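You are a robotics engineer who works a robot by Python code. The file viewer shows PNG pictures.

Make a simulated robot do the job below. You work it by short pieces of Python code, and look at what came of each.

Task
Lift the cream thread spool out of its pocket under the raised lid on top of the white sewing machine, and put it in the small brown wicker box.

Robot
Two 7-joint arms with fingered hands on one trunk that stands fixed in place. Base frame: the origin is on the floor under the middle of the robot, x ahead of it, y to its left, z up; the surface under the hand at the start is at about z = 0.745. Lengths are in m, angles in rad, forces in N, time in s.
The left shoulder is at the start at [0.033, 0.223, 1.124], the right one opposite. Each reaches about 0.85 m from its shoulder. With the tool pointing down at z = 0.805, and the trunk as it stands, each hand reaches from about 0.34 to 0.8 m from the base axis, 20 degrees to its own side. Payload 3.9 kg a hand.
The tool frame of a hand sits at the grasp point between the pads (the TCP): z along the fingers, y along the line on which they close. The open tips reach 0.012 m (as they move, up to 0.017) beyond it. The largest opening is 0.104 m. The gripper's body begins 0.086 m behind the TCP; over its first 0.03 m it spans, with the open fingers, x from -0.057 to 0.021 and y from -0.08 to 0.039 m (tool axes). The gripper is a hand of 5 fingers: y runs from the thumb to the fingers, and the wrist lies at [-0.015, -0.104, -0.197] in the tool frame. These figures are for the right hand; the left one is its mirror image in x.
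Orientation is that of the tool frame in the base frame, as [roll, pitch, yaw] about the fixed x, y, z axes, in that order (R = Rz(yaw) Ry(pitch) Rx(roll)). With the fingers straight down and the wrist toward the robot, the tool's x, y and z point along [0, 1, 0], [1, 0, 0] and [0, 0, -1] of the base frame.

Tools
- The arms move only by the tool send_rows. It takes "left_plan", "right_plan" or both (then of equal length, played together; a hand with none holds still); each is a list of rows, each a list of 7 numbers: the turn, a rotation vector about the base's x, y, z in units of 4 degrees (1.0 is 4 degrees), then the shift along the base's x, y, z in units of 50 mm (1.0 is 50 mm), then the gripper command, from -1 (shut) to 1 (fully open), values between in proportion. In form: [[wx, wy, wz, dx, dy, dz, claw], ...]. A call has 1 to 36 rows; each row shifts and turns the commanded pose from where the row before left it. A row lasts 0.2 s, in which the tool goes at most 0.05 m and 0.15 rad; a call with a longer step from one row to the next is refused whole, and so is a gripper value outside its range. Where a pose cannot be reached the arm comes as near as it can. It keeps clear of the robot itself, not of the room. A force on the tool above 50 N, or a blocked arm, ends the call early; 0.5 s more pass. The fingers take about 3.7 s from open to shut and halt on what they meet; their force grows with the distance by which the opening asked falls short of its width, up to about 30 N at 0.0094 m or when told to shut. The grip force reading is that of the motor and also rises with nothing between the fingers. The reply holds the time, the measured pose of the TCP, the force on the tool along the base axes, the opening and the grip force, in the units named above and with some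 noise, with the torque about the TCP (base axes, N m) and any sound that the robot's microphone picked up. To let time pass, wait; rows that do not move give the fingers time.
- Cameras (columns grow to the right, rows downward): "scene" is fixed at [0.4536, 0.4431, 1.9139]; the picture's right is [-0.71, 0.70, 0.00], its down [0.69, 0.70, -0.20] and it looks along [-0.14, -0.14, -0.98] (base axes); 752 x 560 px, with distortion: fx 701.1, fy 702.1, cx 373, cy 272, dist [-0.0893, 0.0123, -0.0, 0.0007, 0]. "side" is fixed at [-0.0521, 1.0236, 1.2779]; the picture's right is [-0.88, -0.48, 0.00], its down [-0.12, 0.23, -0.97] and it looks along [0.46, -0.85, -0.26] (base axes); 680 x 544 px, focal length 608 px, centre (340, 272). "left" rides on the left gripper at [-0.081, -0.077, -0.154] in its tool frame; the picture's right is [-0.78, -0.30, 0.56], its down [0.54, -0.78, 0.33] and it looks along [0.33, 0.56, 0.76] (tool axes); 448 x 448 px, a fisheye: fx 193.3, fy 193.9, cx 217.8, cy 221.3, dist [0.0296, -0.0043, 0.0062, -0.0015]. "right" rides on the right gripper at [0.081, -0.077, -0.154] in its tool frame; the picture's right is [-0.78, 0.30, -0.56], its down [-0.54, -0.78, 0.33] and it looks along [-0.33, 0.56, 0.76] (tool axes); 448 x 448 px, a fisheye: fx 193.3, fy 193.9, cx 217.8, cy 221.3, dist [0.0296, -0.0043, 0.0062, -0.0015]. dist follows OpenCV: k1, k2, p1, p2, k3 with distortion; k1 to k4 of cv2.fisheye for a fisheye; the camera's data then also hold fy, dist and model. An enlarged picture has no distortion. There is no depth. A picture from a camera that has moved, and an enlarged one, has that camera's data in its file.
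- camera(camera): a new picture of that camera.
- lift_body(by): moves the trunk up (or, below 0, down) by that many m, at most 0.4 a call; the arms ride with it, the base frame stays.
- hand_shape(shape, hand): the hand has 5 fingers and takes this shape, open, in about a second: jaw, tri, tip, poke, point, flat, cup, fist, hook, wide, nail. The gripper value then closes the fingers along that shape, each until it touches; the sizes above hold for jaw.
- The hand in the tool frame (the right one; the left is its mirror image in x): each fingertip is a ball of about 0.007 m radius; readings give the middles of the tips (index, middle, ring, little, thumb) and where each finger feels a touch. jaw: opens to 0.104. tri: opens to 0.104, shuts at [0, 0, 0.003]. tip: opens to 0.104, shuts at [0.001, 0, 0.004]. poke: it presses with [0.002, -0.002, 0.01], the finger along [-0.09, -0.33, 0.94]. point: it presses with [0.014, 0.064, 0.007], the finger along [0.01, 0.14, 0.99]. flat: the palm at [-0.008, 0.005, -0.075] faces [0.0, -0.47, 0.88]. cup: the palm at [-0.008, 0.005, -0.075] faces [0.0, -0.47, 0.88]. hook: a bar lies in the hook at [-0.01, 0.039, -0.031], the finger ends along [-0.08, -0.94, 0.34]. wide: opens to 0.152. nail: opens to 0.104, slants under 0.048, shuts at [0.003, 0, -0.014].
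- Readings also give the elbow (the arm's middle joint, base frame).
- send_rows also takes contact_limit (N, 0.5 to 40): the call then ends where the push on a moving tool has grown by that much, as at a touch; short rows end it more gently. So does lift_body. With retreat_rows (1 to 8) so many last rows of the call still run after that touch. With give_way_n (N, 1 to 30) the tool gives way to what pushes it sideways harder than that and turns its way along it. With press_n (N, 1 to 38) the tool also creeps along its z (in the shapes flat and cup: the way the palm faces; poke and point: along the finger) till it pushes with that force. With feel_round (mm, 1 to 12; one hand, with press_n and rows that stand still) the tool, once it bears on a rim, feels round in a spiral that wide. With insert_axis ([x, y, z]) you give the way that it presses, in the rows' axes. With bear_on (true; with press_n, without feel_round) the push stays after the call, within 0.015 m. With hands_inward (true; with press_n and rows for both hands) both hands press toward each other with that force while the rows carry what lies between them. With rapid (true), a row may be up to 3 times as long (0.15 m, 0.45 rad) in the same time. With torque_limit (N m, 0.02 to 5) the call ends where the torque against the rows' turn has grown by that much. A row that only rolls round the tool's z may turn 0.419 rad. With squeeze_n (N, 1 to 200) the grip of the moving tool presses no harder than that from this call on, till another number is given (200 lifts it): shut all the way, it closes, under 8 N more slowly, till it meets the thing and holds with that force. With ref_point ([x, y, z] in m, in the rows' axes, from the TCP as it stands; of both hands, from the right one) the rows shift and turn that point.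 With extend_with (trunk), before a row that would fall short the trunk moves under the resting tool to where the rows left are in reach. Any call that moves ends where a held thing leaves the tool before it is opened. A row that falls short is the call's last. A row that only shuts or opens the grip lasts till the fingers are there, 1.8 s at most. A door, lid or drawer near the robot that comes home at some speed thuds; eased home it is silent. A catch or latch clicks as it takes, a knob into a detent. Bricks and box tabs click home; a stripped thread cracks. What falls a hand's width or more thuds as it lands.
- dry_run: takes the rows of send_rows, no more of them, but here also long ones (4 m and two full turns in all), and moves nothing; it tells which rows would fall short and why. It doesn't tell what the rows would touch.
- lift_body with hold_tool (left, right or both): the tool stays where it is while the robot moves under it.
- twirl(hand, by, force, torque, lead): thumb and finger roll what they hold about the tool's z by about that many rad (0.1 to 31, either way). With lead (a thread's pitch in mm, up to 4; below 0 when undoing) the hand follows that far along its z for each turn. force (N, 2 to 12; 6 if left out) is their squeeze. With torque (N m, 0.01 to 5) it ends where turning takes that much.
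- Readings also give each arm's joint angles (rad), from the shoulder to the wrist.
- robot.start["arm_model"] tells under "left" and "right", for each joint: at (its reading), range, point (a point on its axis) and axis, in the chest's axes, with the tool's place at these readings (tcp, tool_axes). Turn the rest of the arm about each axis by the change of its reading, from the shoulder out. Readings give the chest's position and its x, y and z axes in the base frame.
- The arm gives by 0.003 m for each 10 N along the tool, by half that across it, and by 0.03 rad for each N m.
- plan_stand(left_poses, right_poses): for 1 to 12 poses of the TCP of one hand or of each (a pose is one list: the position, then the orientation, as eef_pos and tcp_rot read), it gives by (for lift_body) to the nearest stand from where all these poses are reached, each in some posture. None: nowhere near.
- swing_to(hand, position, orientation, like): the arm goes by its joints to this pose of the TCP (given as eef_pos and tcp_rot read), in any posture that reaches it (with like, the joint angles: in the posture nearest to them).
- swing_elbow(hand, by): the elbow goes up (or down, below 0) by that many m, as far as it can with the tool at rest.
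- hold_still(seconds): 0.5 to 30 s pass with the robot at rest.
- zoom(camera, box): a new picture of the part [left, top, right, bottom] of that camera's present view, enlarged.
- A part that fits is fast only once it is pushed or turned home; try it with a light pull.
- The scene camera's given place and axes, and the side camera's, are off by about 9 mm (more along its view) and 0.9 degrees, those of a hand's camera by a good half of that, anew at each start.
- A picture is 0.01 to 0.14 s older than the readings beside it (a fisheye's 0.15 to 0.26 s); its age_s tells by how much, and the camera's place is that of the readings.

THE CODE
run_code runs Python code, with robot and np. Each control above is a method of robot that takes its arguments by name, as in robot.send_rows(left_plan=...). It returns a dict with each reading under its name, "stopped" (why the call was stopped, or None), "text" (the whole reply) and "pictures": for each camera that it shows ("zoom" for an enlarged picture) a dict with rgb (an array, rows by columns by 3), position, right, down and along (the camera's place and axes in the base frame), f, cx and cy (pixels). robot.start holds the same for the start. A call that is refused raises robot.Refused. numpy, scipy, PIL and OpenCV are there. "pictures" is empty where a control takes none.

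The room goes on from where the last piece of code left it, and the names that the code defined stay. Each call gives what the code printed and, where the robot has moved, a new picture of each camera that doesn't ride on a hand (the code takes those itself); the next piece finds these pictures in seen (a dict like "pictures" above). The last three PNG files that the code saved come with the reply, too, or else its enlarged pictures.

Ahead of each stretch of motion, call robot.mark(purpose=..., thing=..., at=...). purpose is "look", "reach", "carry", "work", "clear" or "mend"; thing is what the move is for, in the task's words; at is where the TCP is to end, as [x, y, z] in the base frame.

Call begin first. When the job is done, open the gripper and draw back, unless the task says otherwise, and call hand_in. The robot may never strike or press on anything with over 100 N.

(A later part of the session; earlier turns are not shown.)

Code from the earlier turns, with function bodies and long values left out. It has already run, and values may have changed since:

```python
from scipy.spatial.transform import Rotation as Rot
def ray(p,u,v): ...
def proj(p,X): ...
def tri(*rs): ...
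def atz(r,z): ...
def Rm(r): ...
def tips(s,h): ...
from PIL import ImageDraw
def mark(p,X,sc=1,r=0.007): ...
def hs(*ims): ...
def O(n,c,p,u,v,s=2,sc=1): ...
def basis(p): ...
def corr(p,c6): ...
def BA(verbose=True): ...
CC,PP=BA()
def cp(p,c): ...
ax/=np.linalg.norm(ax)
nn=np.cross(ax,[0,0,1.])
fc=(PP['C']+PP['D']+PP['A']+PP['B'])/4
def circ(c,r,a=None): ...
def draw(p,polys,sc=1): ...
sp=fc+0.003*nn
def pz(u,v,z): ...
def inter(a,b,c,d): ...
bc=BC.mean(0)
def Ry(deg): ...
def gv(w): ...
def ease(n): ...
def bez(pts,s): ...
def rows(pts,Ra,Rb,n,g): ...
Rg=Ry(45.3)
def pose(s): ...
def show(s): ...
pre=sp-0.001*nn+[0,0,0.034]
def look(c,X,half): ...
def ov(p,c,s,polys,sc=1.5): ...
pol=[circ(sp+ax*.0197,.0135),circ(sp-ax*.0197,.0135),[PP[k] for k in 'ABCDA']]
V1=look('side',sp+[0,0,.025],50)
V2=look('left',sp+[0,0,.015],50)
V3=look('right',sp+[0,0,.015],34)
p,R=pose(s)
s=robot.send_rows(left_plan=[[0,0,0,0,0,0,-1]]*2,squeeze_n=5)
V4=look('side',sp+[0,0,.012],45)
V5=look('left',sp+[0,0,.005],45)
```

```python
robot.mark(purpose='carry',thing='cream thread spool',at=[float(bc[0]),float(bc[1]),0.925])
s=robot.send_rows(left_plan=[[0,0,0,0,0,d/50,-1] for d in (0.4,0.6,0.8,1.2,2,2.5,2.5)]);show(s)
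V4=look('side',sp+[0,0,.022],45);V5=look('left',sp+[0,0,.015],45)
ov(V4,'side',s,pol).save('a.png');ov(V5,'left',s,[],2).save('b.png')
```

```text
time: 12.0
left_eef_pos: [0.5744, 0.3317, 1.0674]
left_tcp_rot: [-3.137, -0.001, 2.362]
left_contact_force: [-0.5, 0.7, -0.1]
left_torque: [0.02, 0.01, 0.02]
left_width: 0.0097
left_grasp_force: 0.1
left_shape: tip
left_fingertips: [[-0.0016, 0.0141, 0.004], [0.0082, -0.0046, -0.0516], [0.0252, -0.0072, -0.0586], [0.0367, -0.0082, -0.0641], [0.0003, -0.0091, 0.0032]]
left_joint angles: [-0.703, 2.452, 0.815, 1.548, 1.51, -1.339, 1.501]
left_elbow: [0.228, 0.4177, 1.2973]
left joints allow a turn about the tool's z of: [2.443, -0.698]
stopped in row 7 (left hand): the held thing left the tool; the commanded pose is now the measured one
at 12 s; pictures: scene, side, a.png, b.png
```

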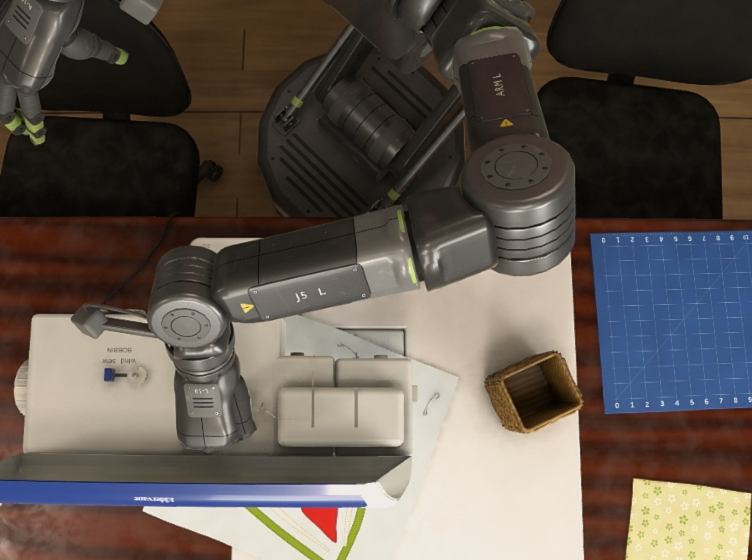

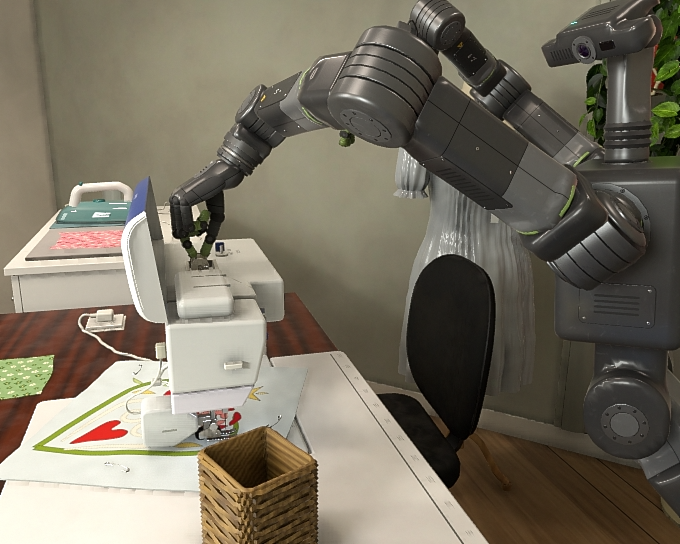

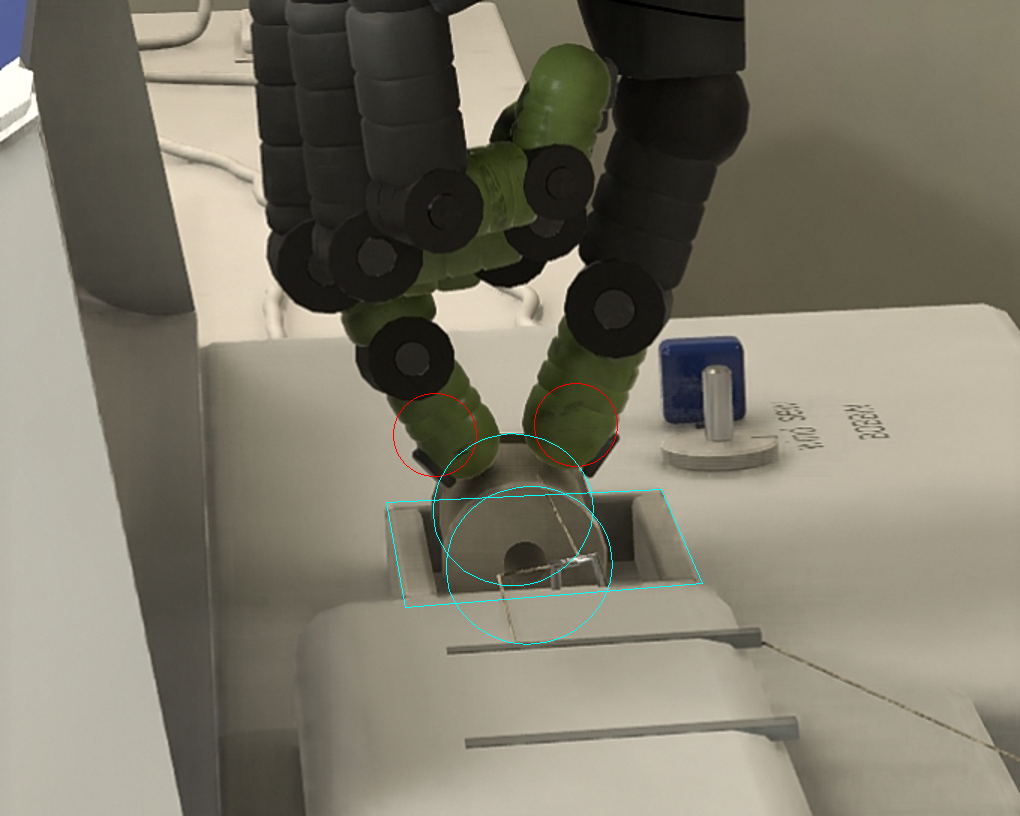

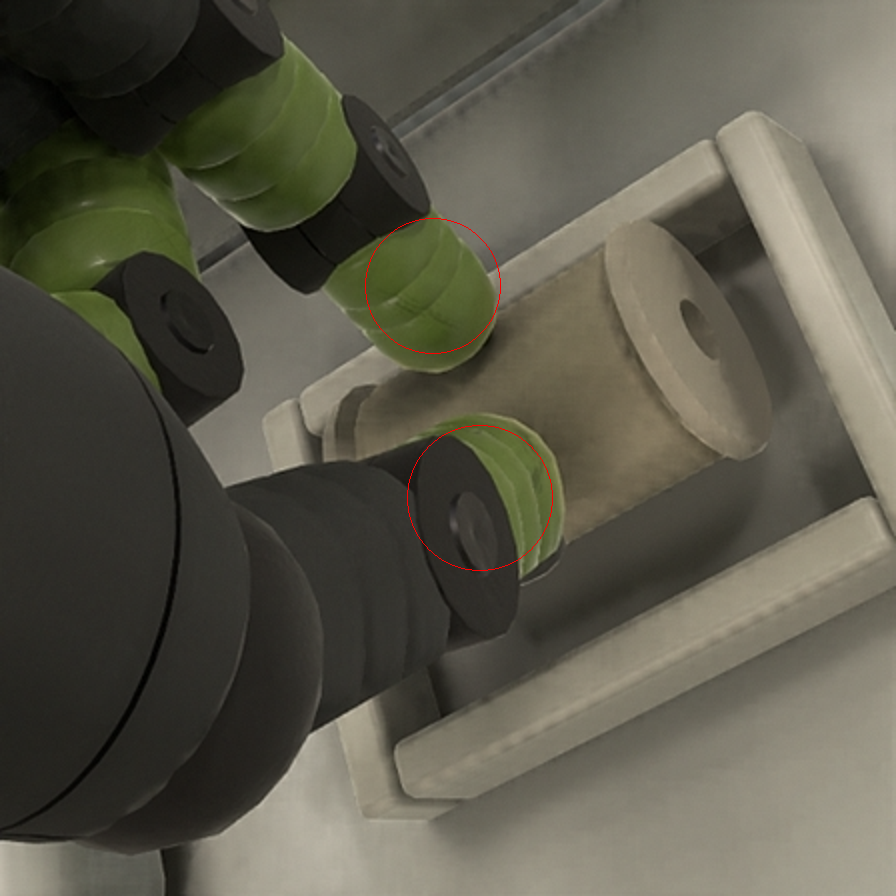

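```python
p,R=pose(s)
tilt=18
Re=Rot.from_rotvec(-ax*np.radians(tilt)).as_matrix()@Ry(45.3-90)
print(Re.T, Re[:,2]@nn)
sp2=sp+0.0005*nn
tipc=np.array([-0.0005,-0.001,0.0035])
gp2=np.r_[sp2[:2],1.0535]-Re@tipc
pre2=gp2+[0,0,0.022]-0.003*nn
pts=[p,p+[0,0,0.03]-0.022*nn,pre2+[0,0,0.025]-0.025*nn,pre2]
n=16
r2=rows(pts,R,Re,n,gv(0.050))
print(np.abs(np.linalg.norm(np.array(r2)[:,:3],axis=1)).max()*np.radians(4))
HB=np.array([[x,y,z] for x,y in[(-.024,.046),(.04,.041),(.058,.032),(.058,-.03),(0,-.058)] for z in(-.033,-.129)]+[[0,.042,.008],[0,-.044,.008]])
def sweep(p,R,rs):
    for r in rs:
        p=p+np.array(r[3:6])*.05;R=Rot.from_rotvec(np.array(r[:3])*np.radians(4)).as_matrix()@R;yield p,R
def lidclear(p,R):
    W=p+HB@R.T;return (0.0522+(W[:,2]-1.0355)*0.141-(W-PP['hole'])@nn).min()
print([round(float(lidclear(*q)),3) for q in sweep(p,R,r2)],lidclear(gp2,Re))
print(robot.dry_run(left_plan=r2+rows([pre2,gp2],Re,Re,1,0)+rows([gp2,gp2+[0,0,.06]],Re,Re,1,0)+rows([gp2+[0,0,.06],bc+[0,0,.12]],Re,Ry(20.4),6,0)+rows([bc+[0,0,.12],bc-[0,0,.03]],Re,Re,2,0))['text'])
```

```text
[[ 0.669   0.676   0.309 ]
 [ 0.7108 -0.7034 -0.0001]
 [ 0.2173  0.2197 -0.9511]] 0.3090169943749475
0.15572000080987564
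[0.015, 0.017, 0.019, 0.021, 0.022, 0.024, 0.024, 0.026, 0.028, 0.025, 0.023, 0.023, 0.023, 0.023, 0.024, 0.024] 0.017682999198111664
every row is in reach
left fingertips at the last pose, as now bent (base frame): [[0.277, 0.609, 0.918], [0.261, 0.613, 0.971], [0.252, 0.628, 0.978], [0.248, 0.638, 0.985], [0.261, 0.605, 0.92]]
at 12 s; pictures: scene, side
```

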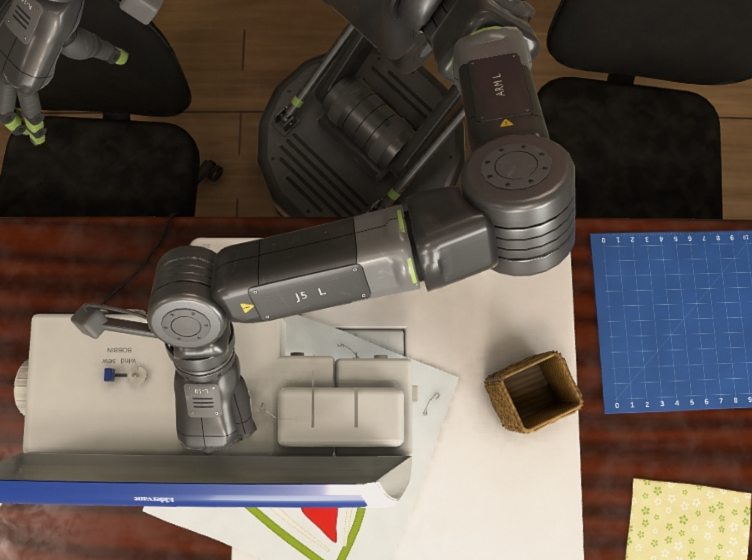

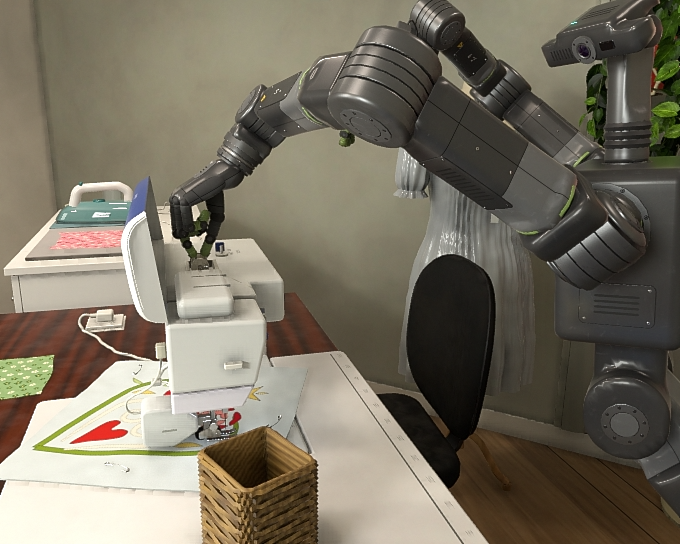

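```python
robot.mark(purpose='mend',thing='cream thread spool',at=[float(x) for x in gp2])
s=robot.send_rows(left_plan=rows(pts,R,Re,19,gv(0.050)));show(s)
V1=look('side',sp+[0,0,.025],50);V2=look('left',sp+[0,0,.015],55);V3=look('right',sp+[0,0,.015],30)
ov(V1,'side',s,pol).save('a.png');ov(V2,'left',s,pol,2).save('b.png');ov(V3,'right',s,pol,2).save('c.png')
print(pre2,gp2)
```

```text
time: 16.4
left_eef_pos: [0.5724, 0.3328, 1.077]
left_tcp_rot: [-3.14, -0.312, 0.791]
left_contact_force: [0.3, 0.1, -0.3]
left_torque: [0.0, 0.02, -0.02]
left_width: 0.049
left_grasp_force: 0.2
left_shape: tip
left_fingertips: [[0.0001, 0.0319, 0.004], [0.0092, -0.0049, -0.0484], [0.0246, -0.0067, -0.0543], [0.036, -0.008, -0.062], [0.0001, -0.033, 0.0029]]
left_joint angles: [-0.789, 2.143, 1.04, 1.548, 1.868, -0.953, -0.403]
left_elbow: [0.1897, 0.4887, 1.2376]
left joints allow a turn about the tool's z of: [1.222, -2.269]
[0.5721 0.331  1.079 ] [0.5742 0.3331 1.057 ]
at 16 s; pictures: scene, side, a.png, b.png, c.png
```

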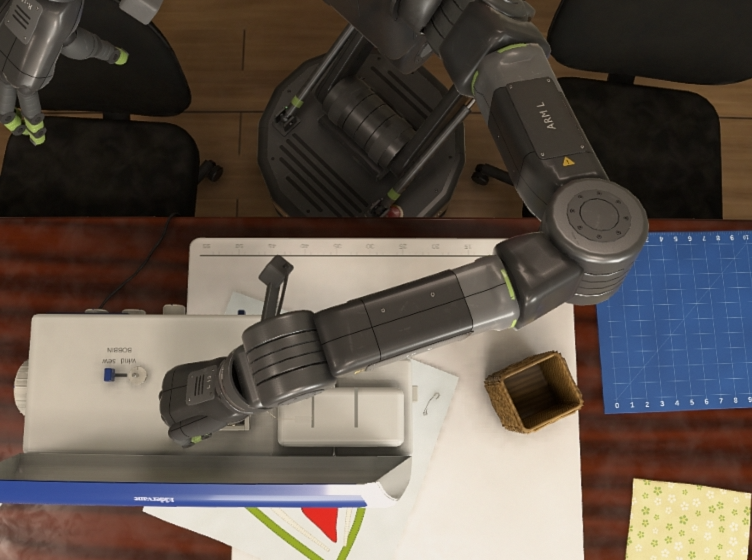

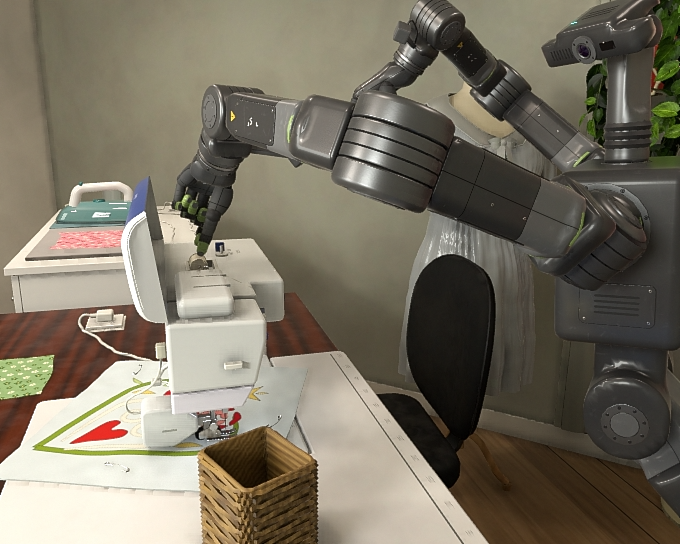

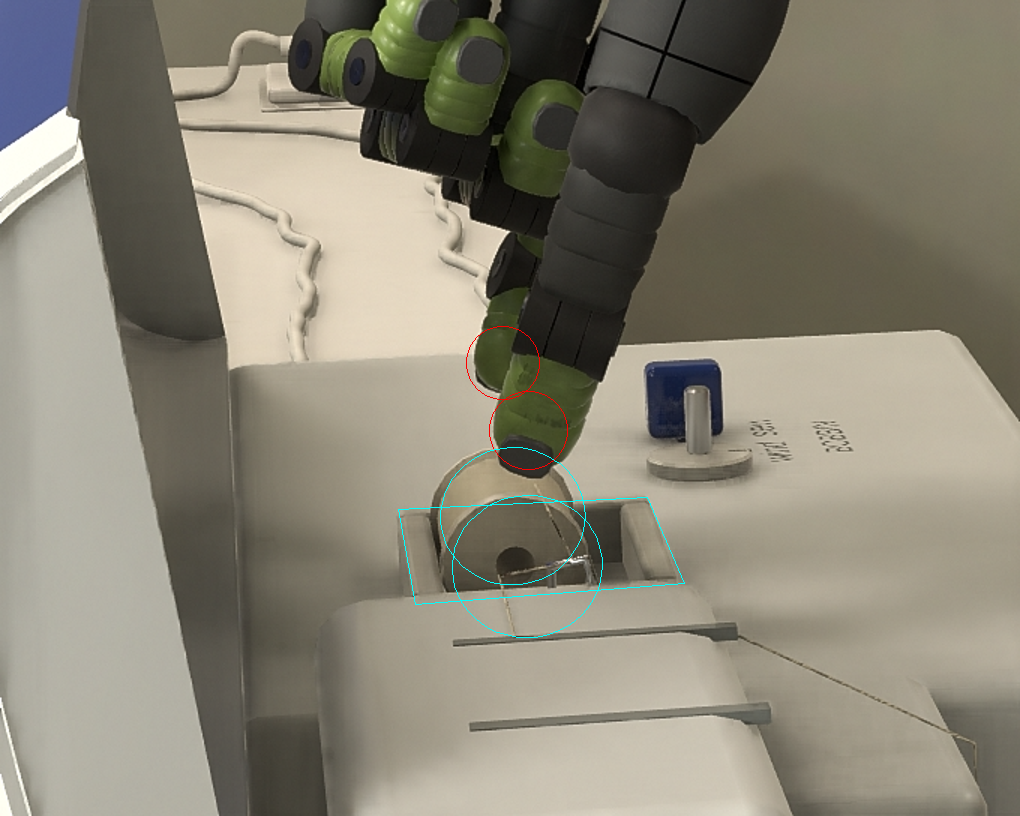

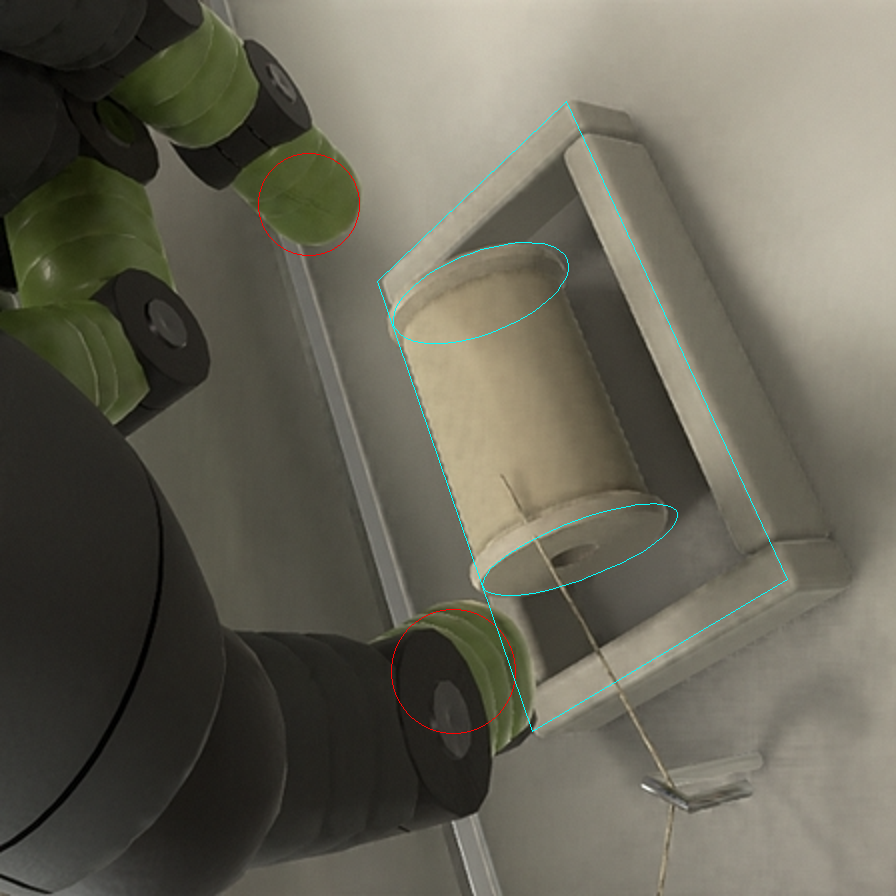

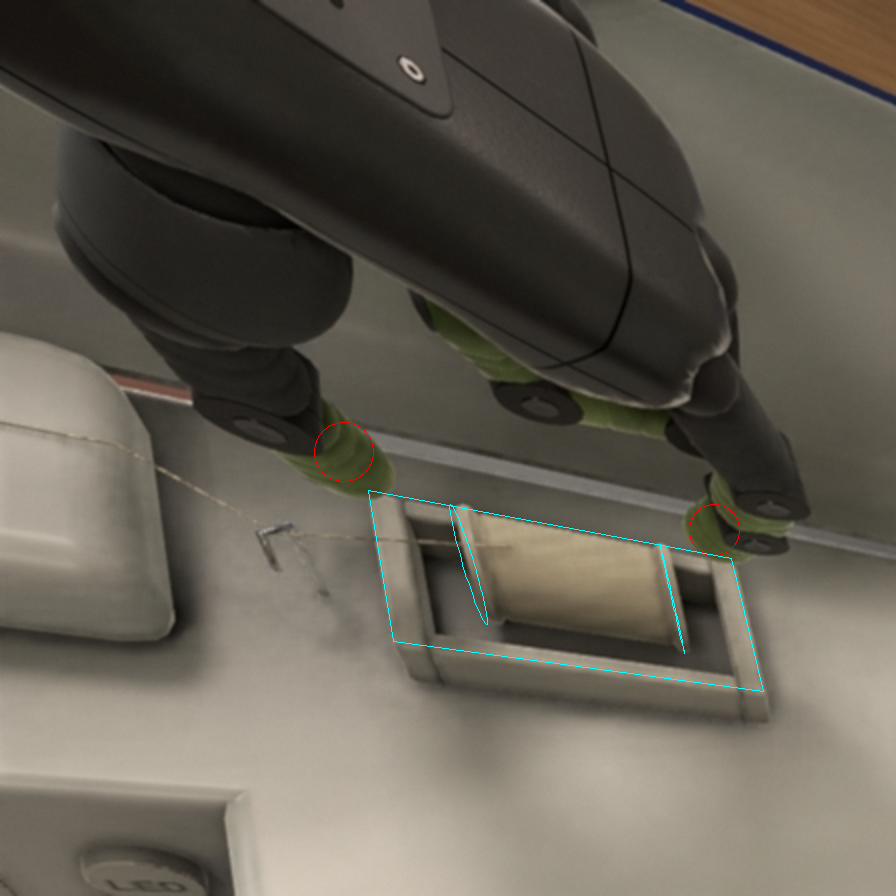

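```python
def px(p,c,u,v,sc): return ray(cp(p,c),(u+.5)/sc-.5,(v+.5)/sc-.5)
def loc(X): return np.array([(X-fc)@ax,(X-fc)@nn,X[2]])
th_,e1=tri(px(V1,'side',535,427,1.5),px(V2,'left',468,668,2),px(V3,'right',358,462,2))
in_,e2=tri(px(V1,'side',508,358,1.5),px(V2,'left',310,196,2),px(V3,'right',713,530,2))
ho_,e3=tri(px(V1,'side',514,564,1.5),px(V2,'left',575,553,2))
print(loc(th_),e1,loc(in_),e2,loc(ho_),e3,sep='\n')
print([loc(t) for t in tips(s,'left')[[4,0]]])
```

```text
[0.0322 0.0009 1.074 ]
[0.0008, 0.0012, 0.001]
[-0.0317  0.0015  1.0742]
[0.0003, 0.0005, 0.0004]
[0.0192 0.0049 1.0458]
[0.0007, 0.0007]
[array([0.0331, 0.0023, 1.0743]), array([-0.0318,  0.0027,  1.0732])]
at 16 s; pictures: none, as the robot has not moved
```

```python
p,R=pose(s)
d=-0.0007*ax+0.0033*nn+np.array([0,0,-0.0209])
s=robot.send_rows(left_plan=rows([p,p+d],R,R,7,gv(0.050)),contact_limit=3);show(s)
V1=look('side',sp+[0,0,.012],45);V2=look('left',sp+[0,0,.005],50);V3=look('right',sp+[0,0,.005],30)
ov(V1,'side',s,pol[2:]).save('a.png');ov(V2,'left',s,[],2).save('b.png');ov(V3,'right',s,[],2).save('c.png')
```

```text
time: 18.2
left_eef_pos: [0.574, 0.3334, 1.0571]
left_tcp_rot: [-3.14, -0.312, 0.791]
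left_contact_force: [-0.5, 0.5, 0.0]
left_torque: [-0.01, -0.01, 0.03]
left_width: 0.049
left_grasp_force: 0.0
left_shape: tip
left_fingertips: [[0.0001, 0.0319, 0.004], [0.0085, -0.0041, -0.0477], [0.0246, -0.0067, -0.0543], [0.036, -0.008, -0.062], [0.0001, -0.033, 0.0029]]
left_joint angles: [-0.817, 2.131, 1.019, 1.569, 1.847, -0.906, -0.396]
left_elbow: [0.187, 0.4908, 1.2311]
left joints allow a turn about the tool's z of: [1.396, -2.269]
at 18 s; pictures: scene, side, a.png, b.png, c.png
```

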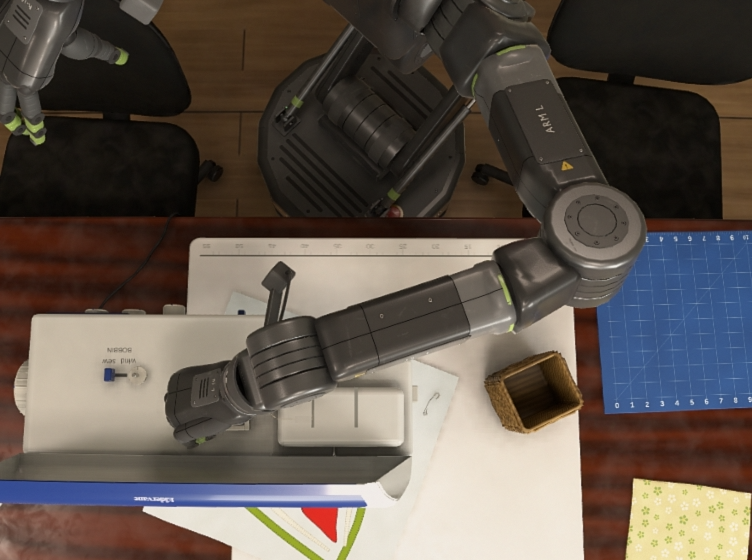

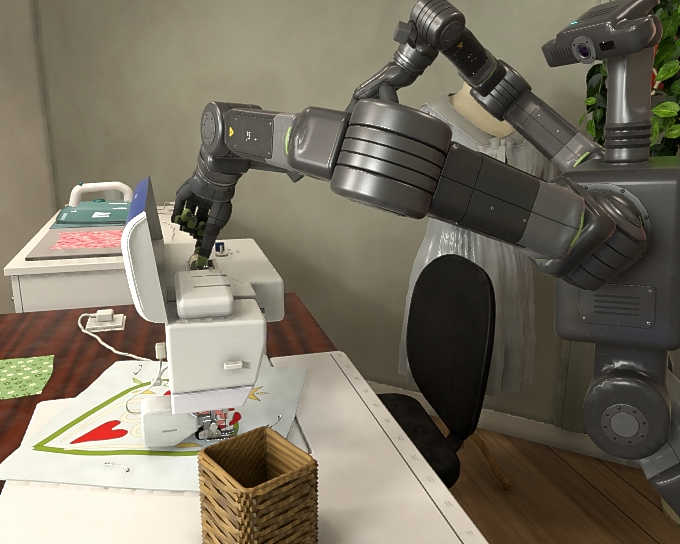

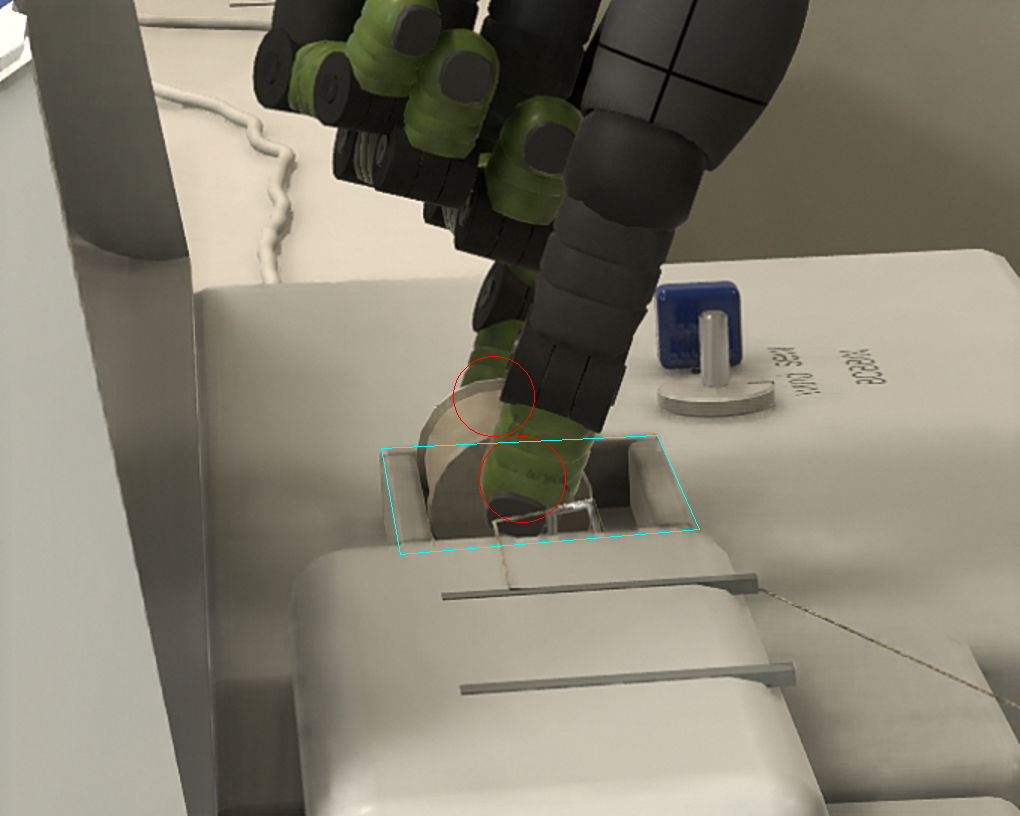

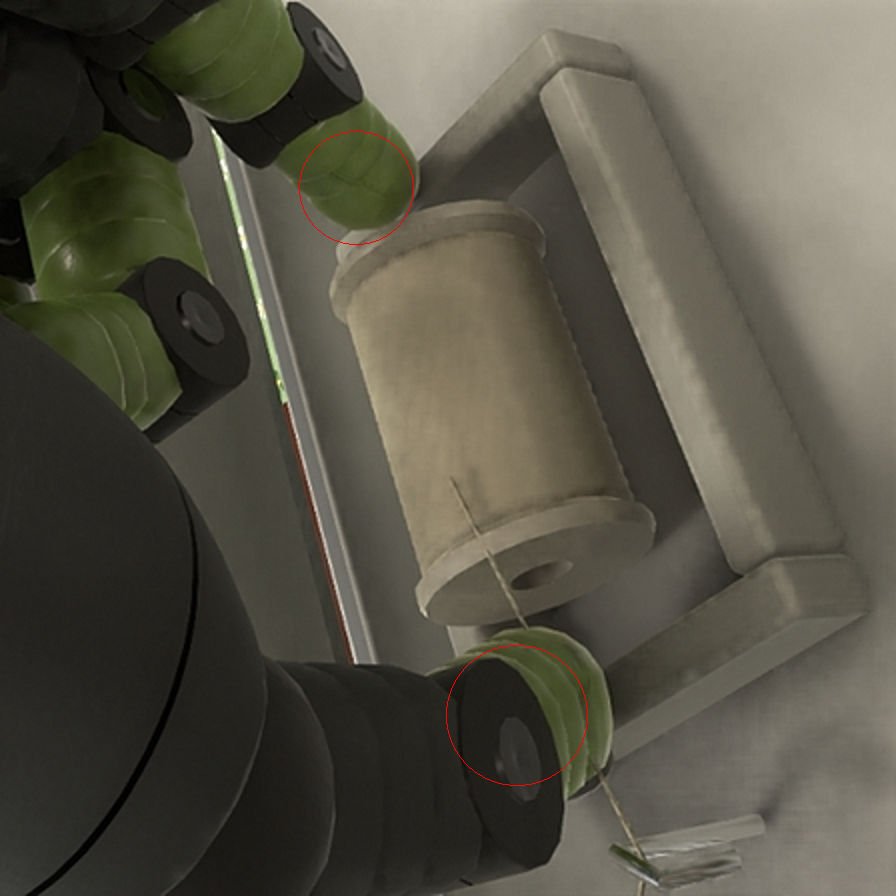

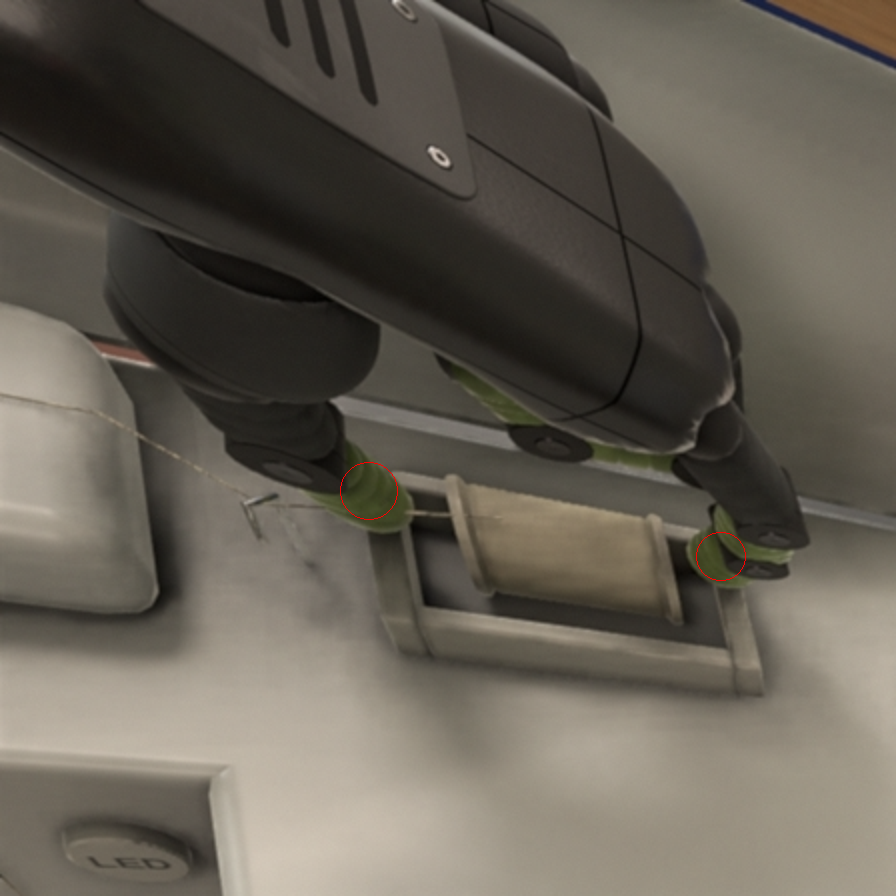

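```python
d=(0.0008*nn+np.array([0,0,-0.0005]))/0.05
s=robot.send_rows(left_plan=[[0,0,0,*map(float,d),-1]]+[[0,0,0,0,0,0,-1]]*2,squeeze_n=5);show(s)
V1=look('side',sp+[0,0,.012],45);V2=look('left',sp+[0,0,.005],50);V3=look('right',sp+[0,0,.005],30)
ov(V1,'side',s,pol[2:]).save('a.png');ov(V2,'left',s,[],2).save('b.png');ov(V3,'right',s,[],2).save('c.png')
```

```text
time: 19.9
left_eef_pos: [0.5741, 0.3345, 1.0556]
left_tcp_rot: [-3.14, -0.312, 0.791]
left_contact_force: [0.2, -0.5, 0.0]
left_mean force: [-0.07, 0.08, 1.12]
left_torque: [0.0, 0.0, -0.01]
left_width: 0.0353
left_grasp_force: 2.8
left_shape: tip
left_fingertips: [[0.0003, 0.0245, 0.0036], [0.0081, -0.0043, -0.0546], [0.0252, -0.0056, -0.0615], [0.0358, -0.0071, -0.0676], [-0.0003, -0.0275, 0.0027]]
left_touch: [[-0.0001, 0.0183, 0.0043], -, -, -, [0.0001, -0.0219, 0.0039]]
left_joint angles: [-0.819, 2.133, 1.019, 1.562, 1.848, -0.906, -0.403]
left_elbow: [0.1883, 0.4869, 1.2313]
left joints allow a turn about the tool's z of: [1.396, -2.443]
at 20 s; pictures: scene, side, a.png, b.png, c.png
```

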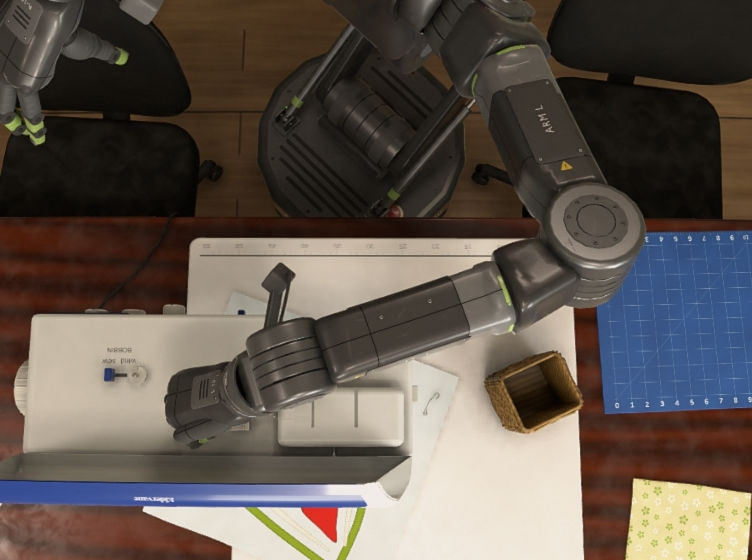

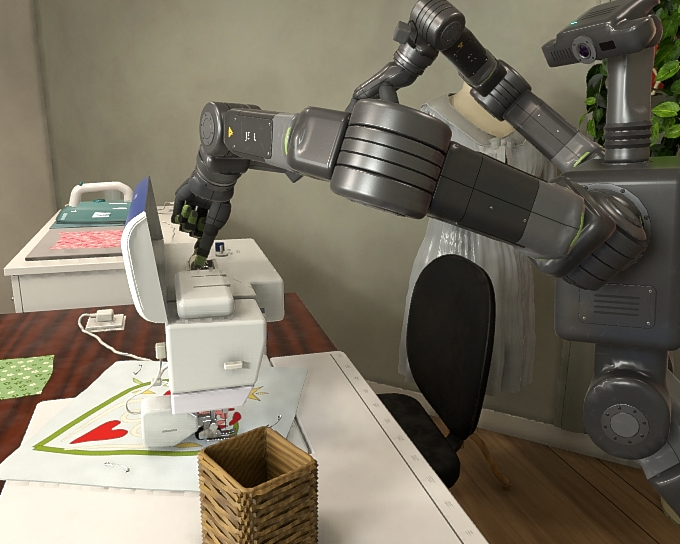

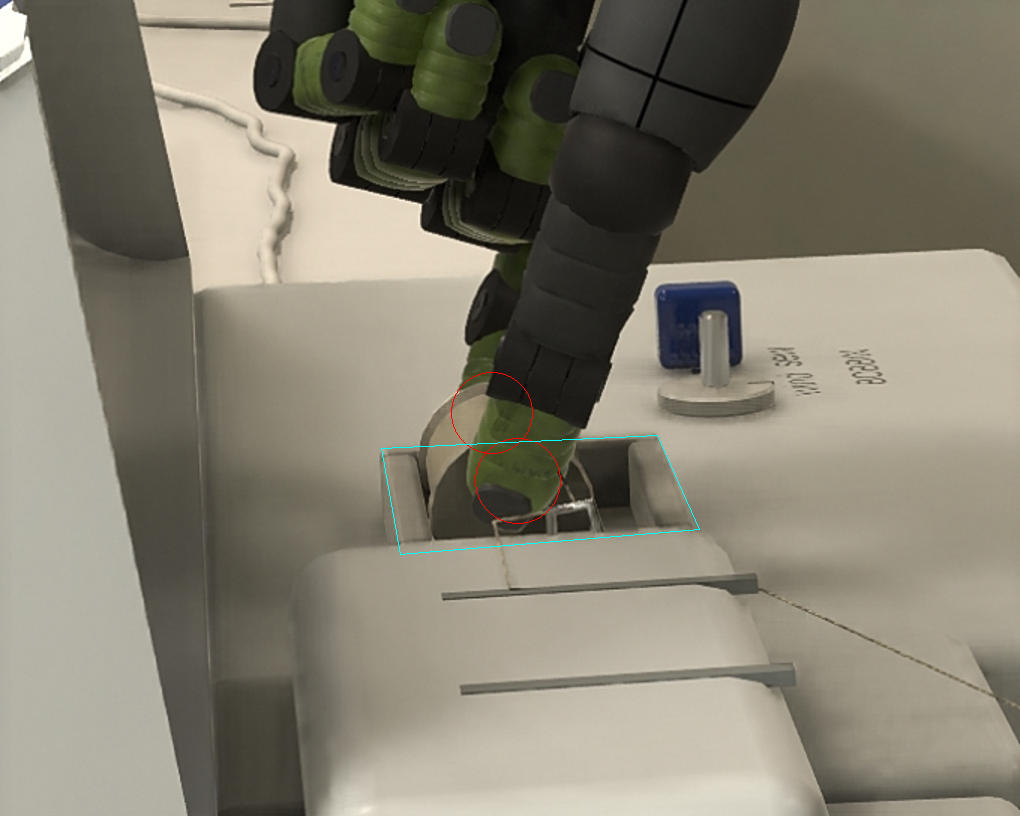

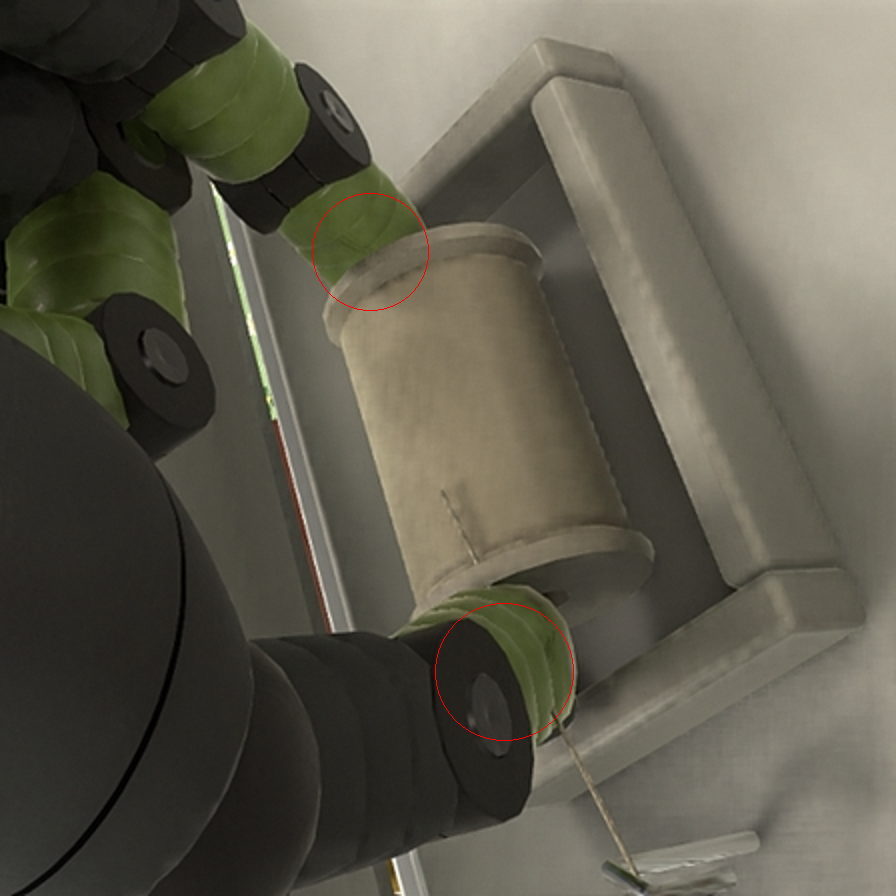

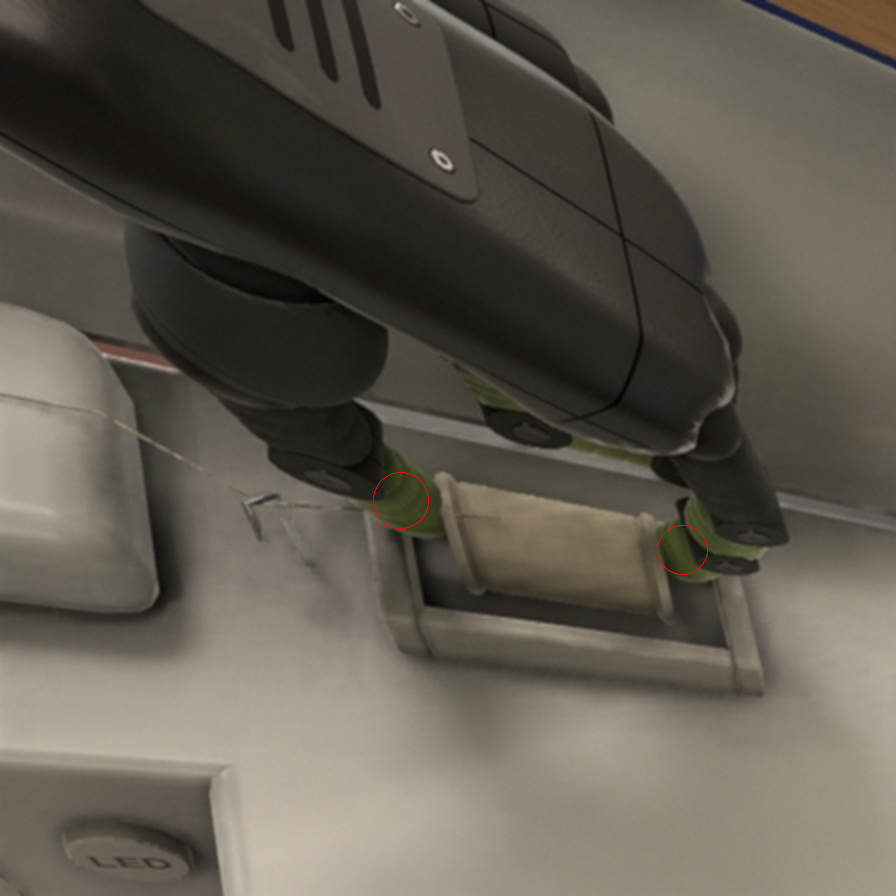

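```python
robot.mark(purpose='carry',thing='cream thread spool',at=[float(bc[0]),float(bc[1]),0.94])
p,R=pose(s)
spool_t=R.T@(fc*[1,1,0]+0.0008*ax+0.0049*nn+[0,0,1.0458]-p);print(spool_t)
s=robot.send_rows(left_plan=rows([p,p-0.004*nn+[0,0,0.024]],R,R,7,-1));show(s)
p,R=pose(s)
V1=look('side',p+[0,0,.02],55);V2=look('left',p+R@spool_t,50);V3=look('right',p+R@spool_t,30)
ov(V1,'side',s,pol[2:]).save('a.png');ov(V2,'left',s,[],2).save('b.png');ov(V3,'right',s,[],2).save('c.png')
```

```text
[-0.0019 -0.0007  0.0097]
time: 21.7
left_eef_pos: [0.5718, 0.3314, 1.0808]
left_tcp_rot: [-3.14, -0.312, 0.791]
left_contact_force: [-0.1, 0.1, -0.1]
left_torque: [-0.01, -0.01, -0.01]
left_width: 0.0362
left_grasp_force: 3.0
left_shape: tip
left_fingertips: [[0.0003, 0.0245, 0.0036], [0.0077, -0.0037, -0.0538], [0.0248, -0.0061, -0.0611], [0.0366, -0.0063, -0.0675], [-0.0003, -0.0275, 0.0027]]
left_touch: [[0.0001, 0.0191, 0.0042], -, -, -, [0.0004, -0.0211, 0.0032]]
left_joint angles: [-0.778, 2.147, 1.033, 1.546, 1.874, -0.953, -0.403]
left_elbow: [0.188, 0.4884, 1.2398]
left joints allow a turn about the tool's z of: [1.222, -2.269]
at 22 s; pictures: scene, side, a.png, b.png, c.png
```

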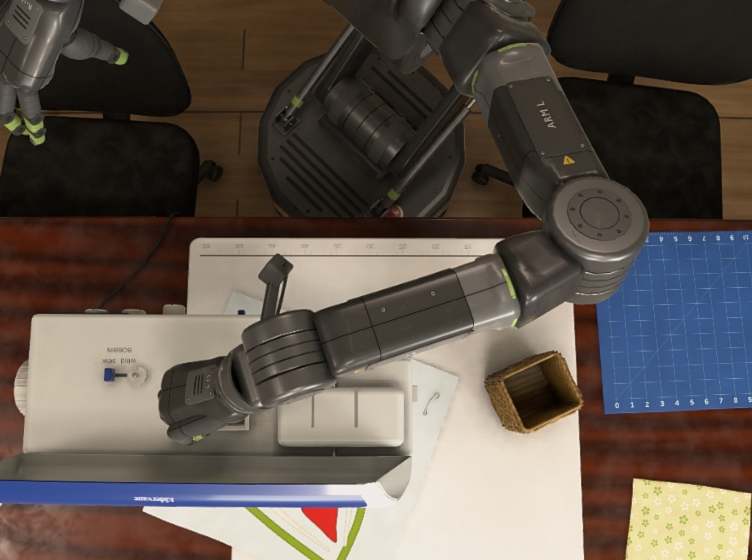

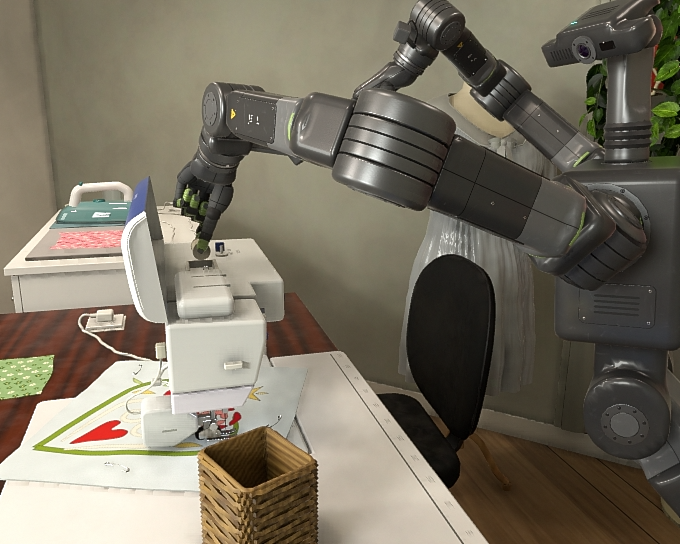

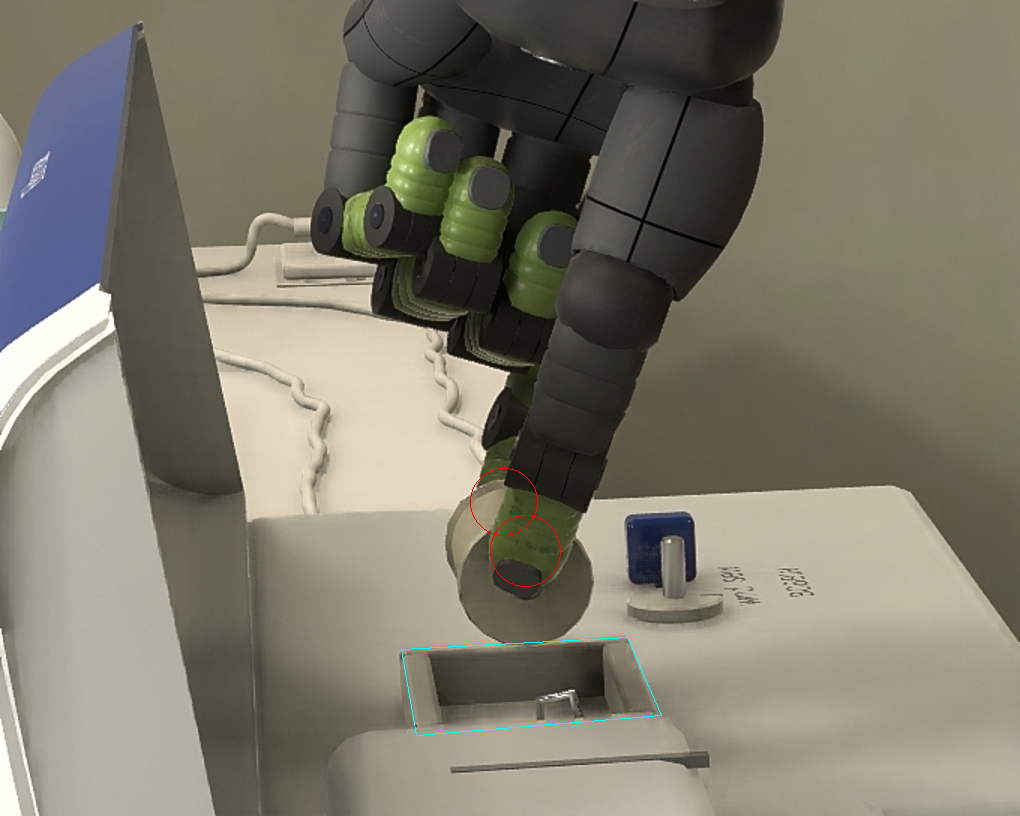

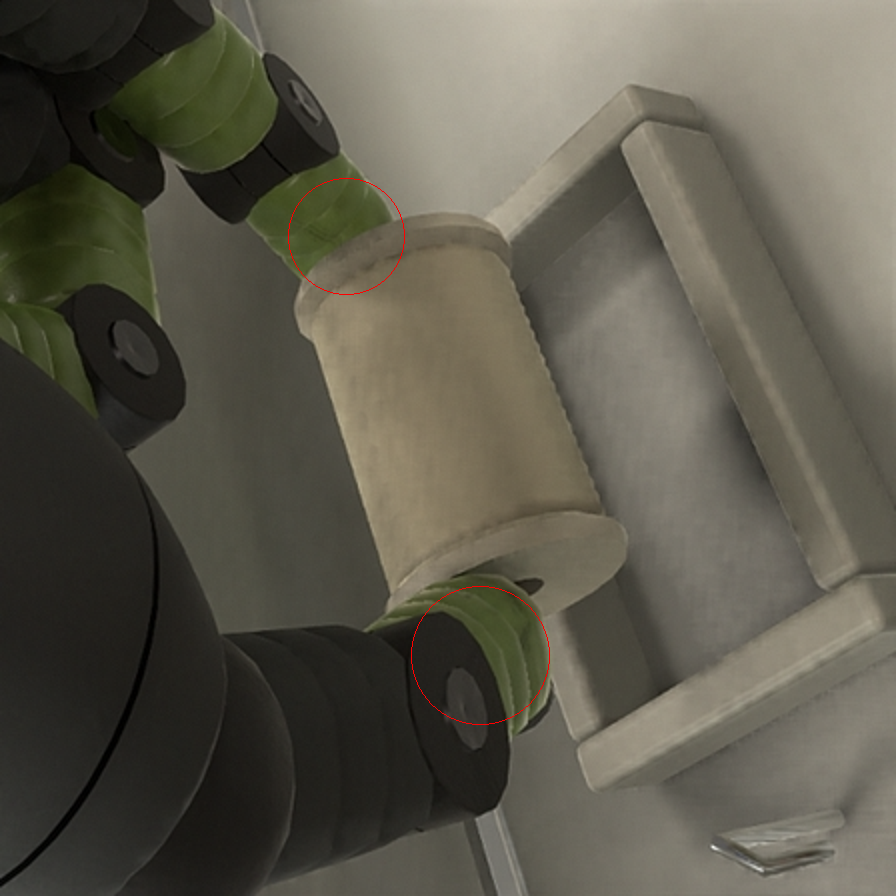

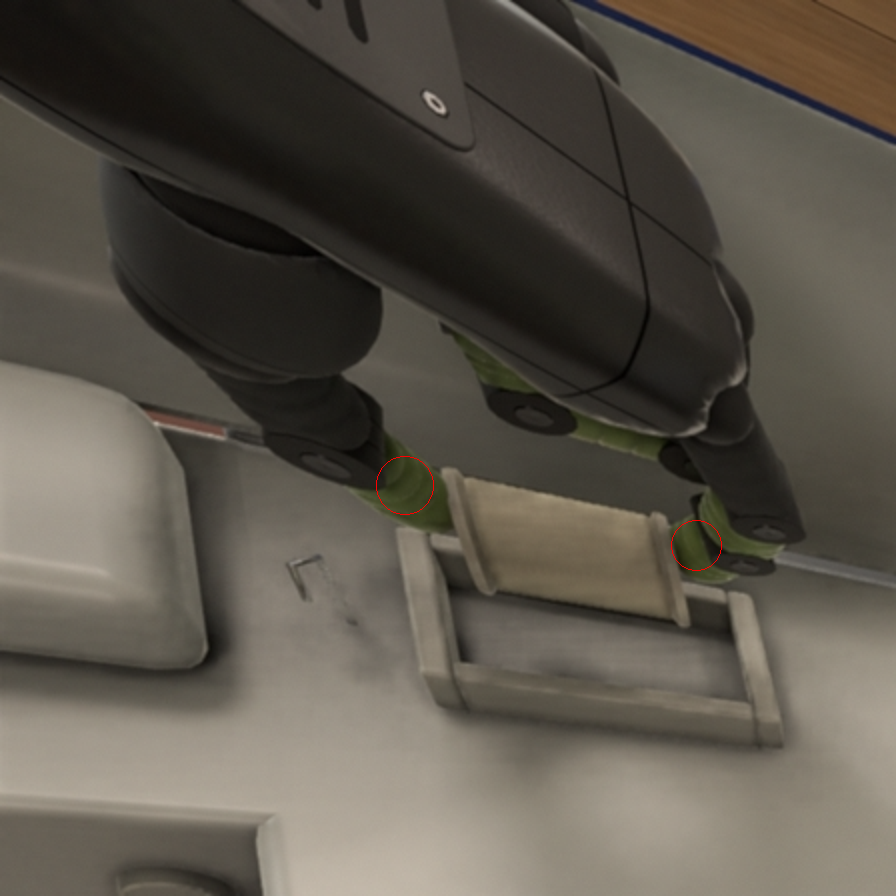

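```python
s_hold=s
def tl(X): return R.T@(X-p)
for n,a,b in [('iDIP',(305,103),(746,561)),('tIP',(464,708),(325,466)),('mDIP',(133,347),(535,416))]:
    X,e=tri(px(V2,'left',*a,2),px(V3,'right',*b,2));print(n,tl(X),e)
def atx(r,x):
    o,d=r;o=tl(o);d=R.T@d;return o+d*(x-o[0])/d[0]
print('iPIP',atx(px(V3,'right',768,528,2),-0.014),'iDIP',atx(px(V3,'right',746,561,2),-0.010),'tIP',atx(px(V3,'right',325,466,2),-0.009))
V6=look('scene',p+[0,0,.03],50)
V7=look('left',p+R@np.array([0,0,-.03]),110)
ov(V6,'scene',s,[]).save('a.png');ov(V7,'left',s,[],2).save('b.png')
```

```text
iDIP [-0.008   0.0338 -0.0102] [0.0006, 0.0006]
tIP [-0.0092 -0.0368 -0.0168] [0.0011, 0.0011]
mDIP [ 0.0009 -0.0001 -0.0378] [0.0013, 0.0013]
iPIP [-0.014   0.0383 -0.037 ] iDIP [-0.01    0.0337 -0.0125] tIP [-0.009  -0.0371 -0.0142]
at 22 s; pictures: a.png, b.png
```

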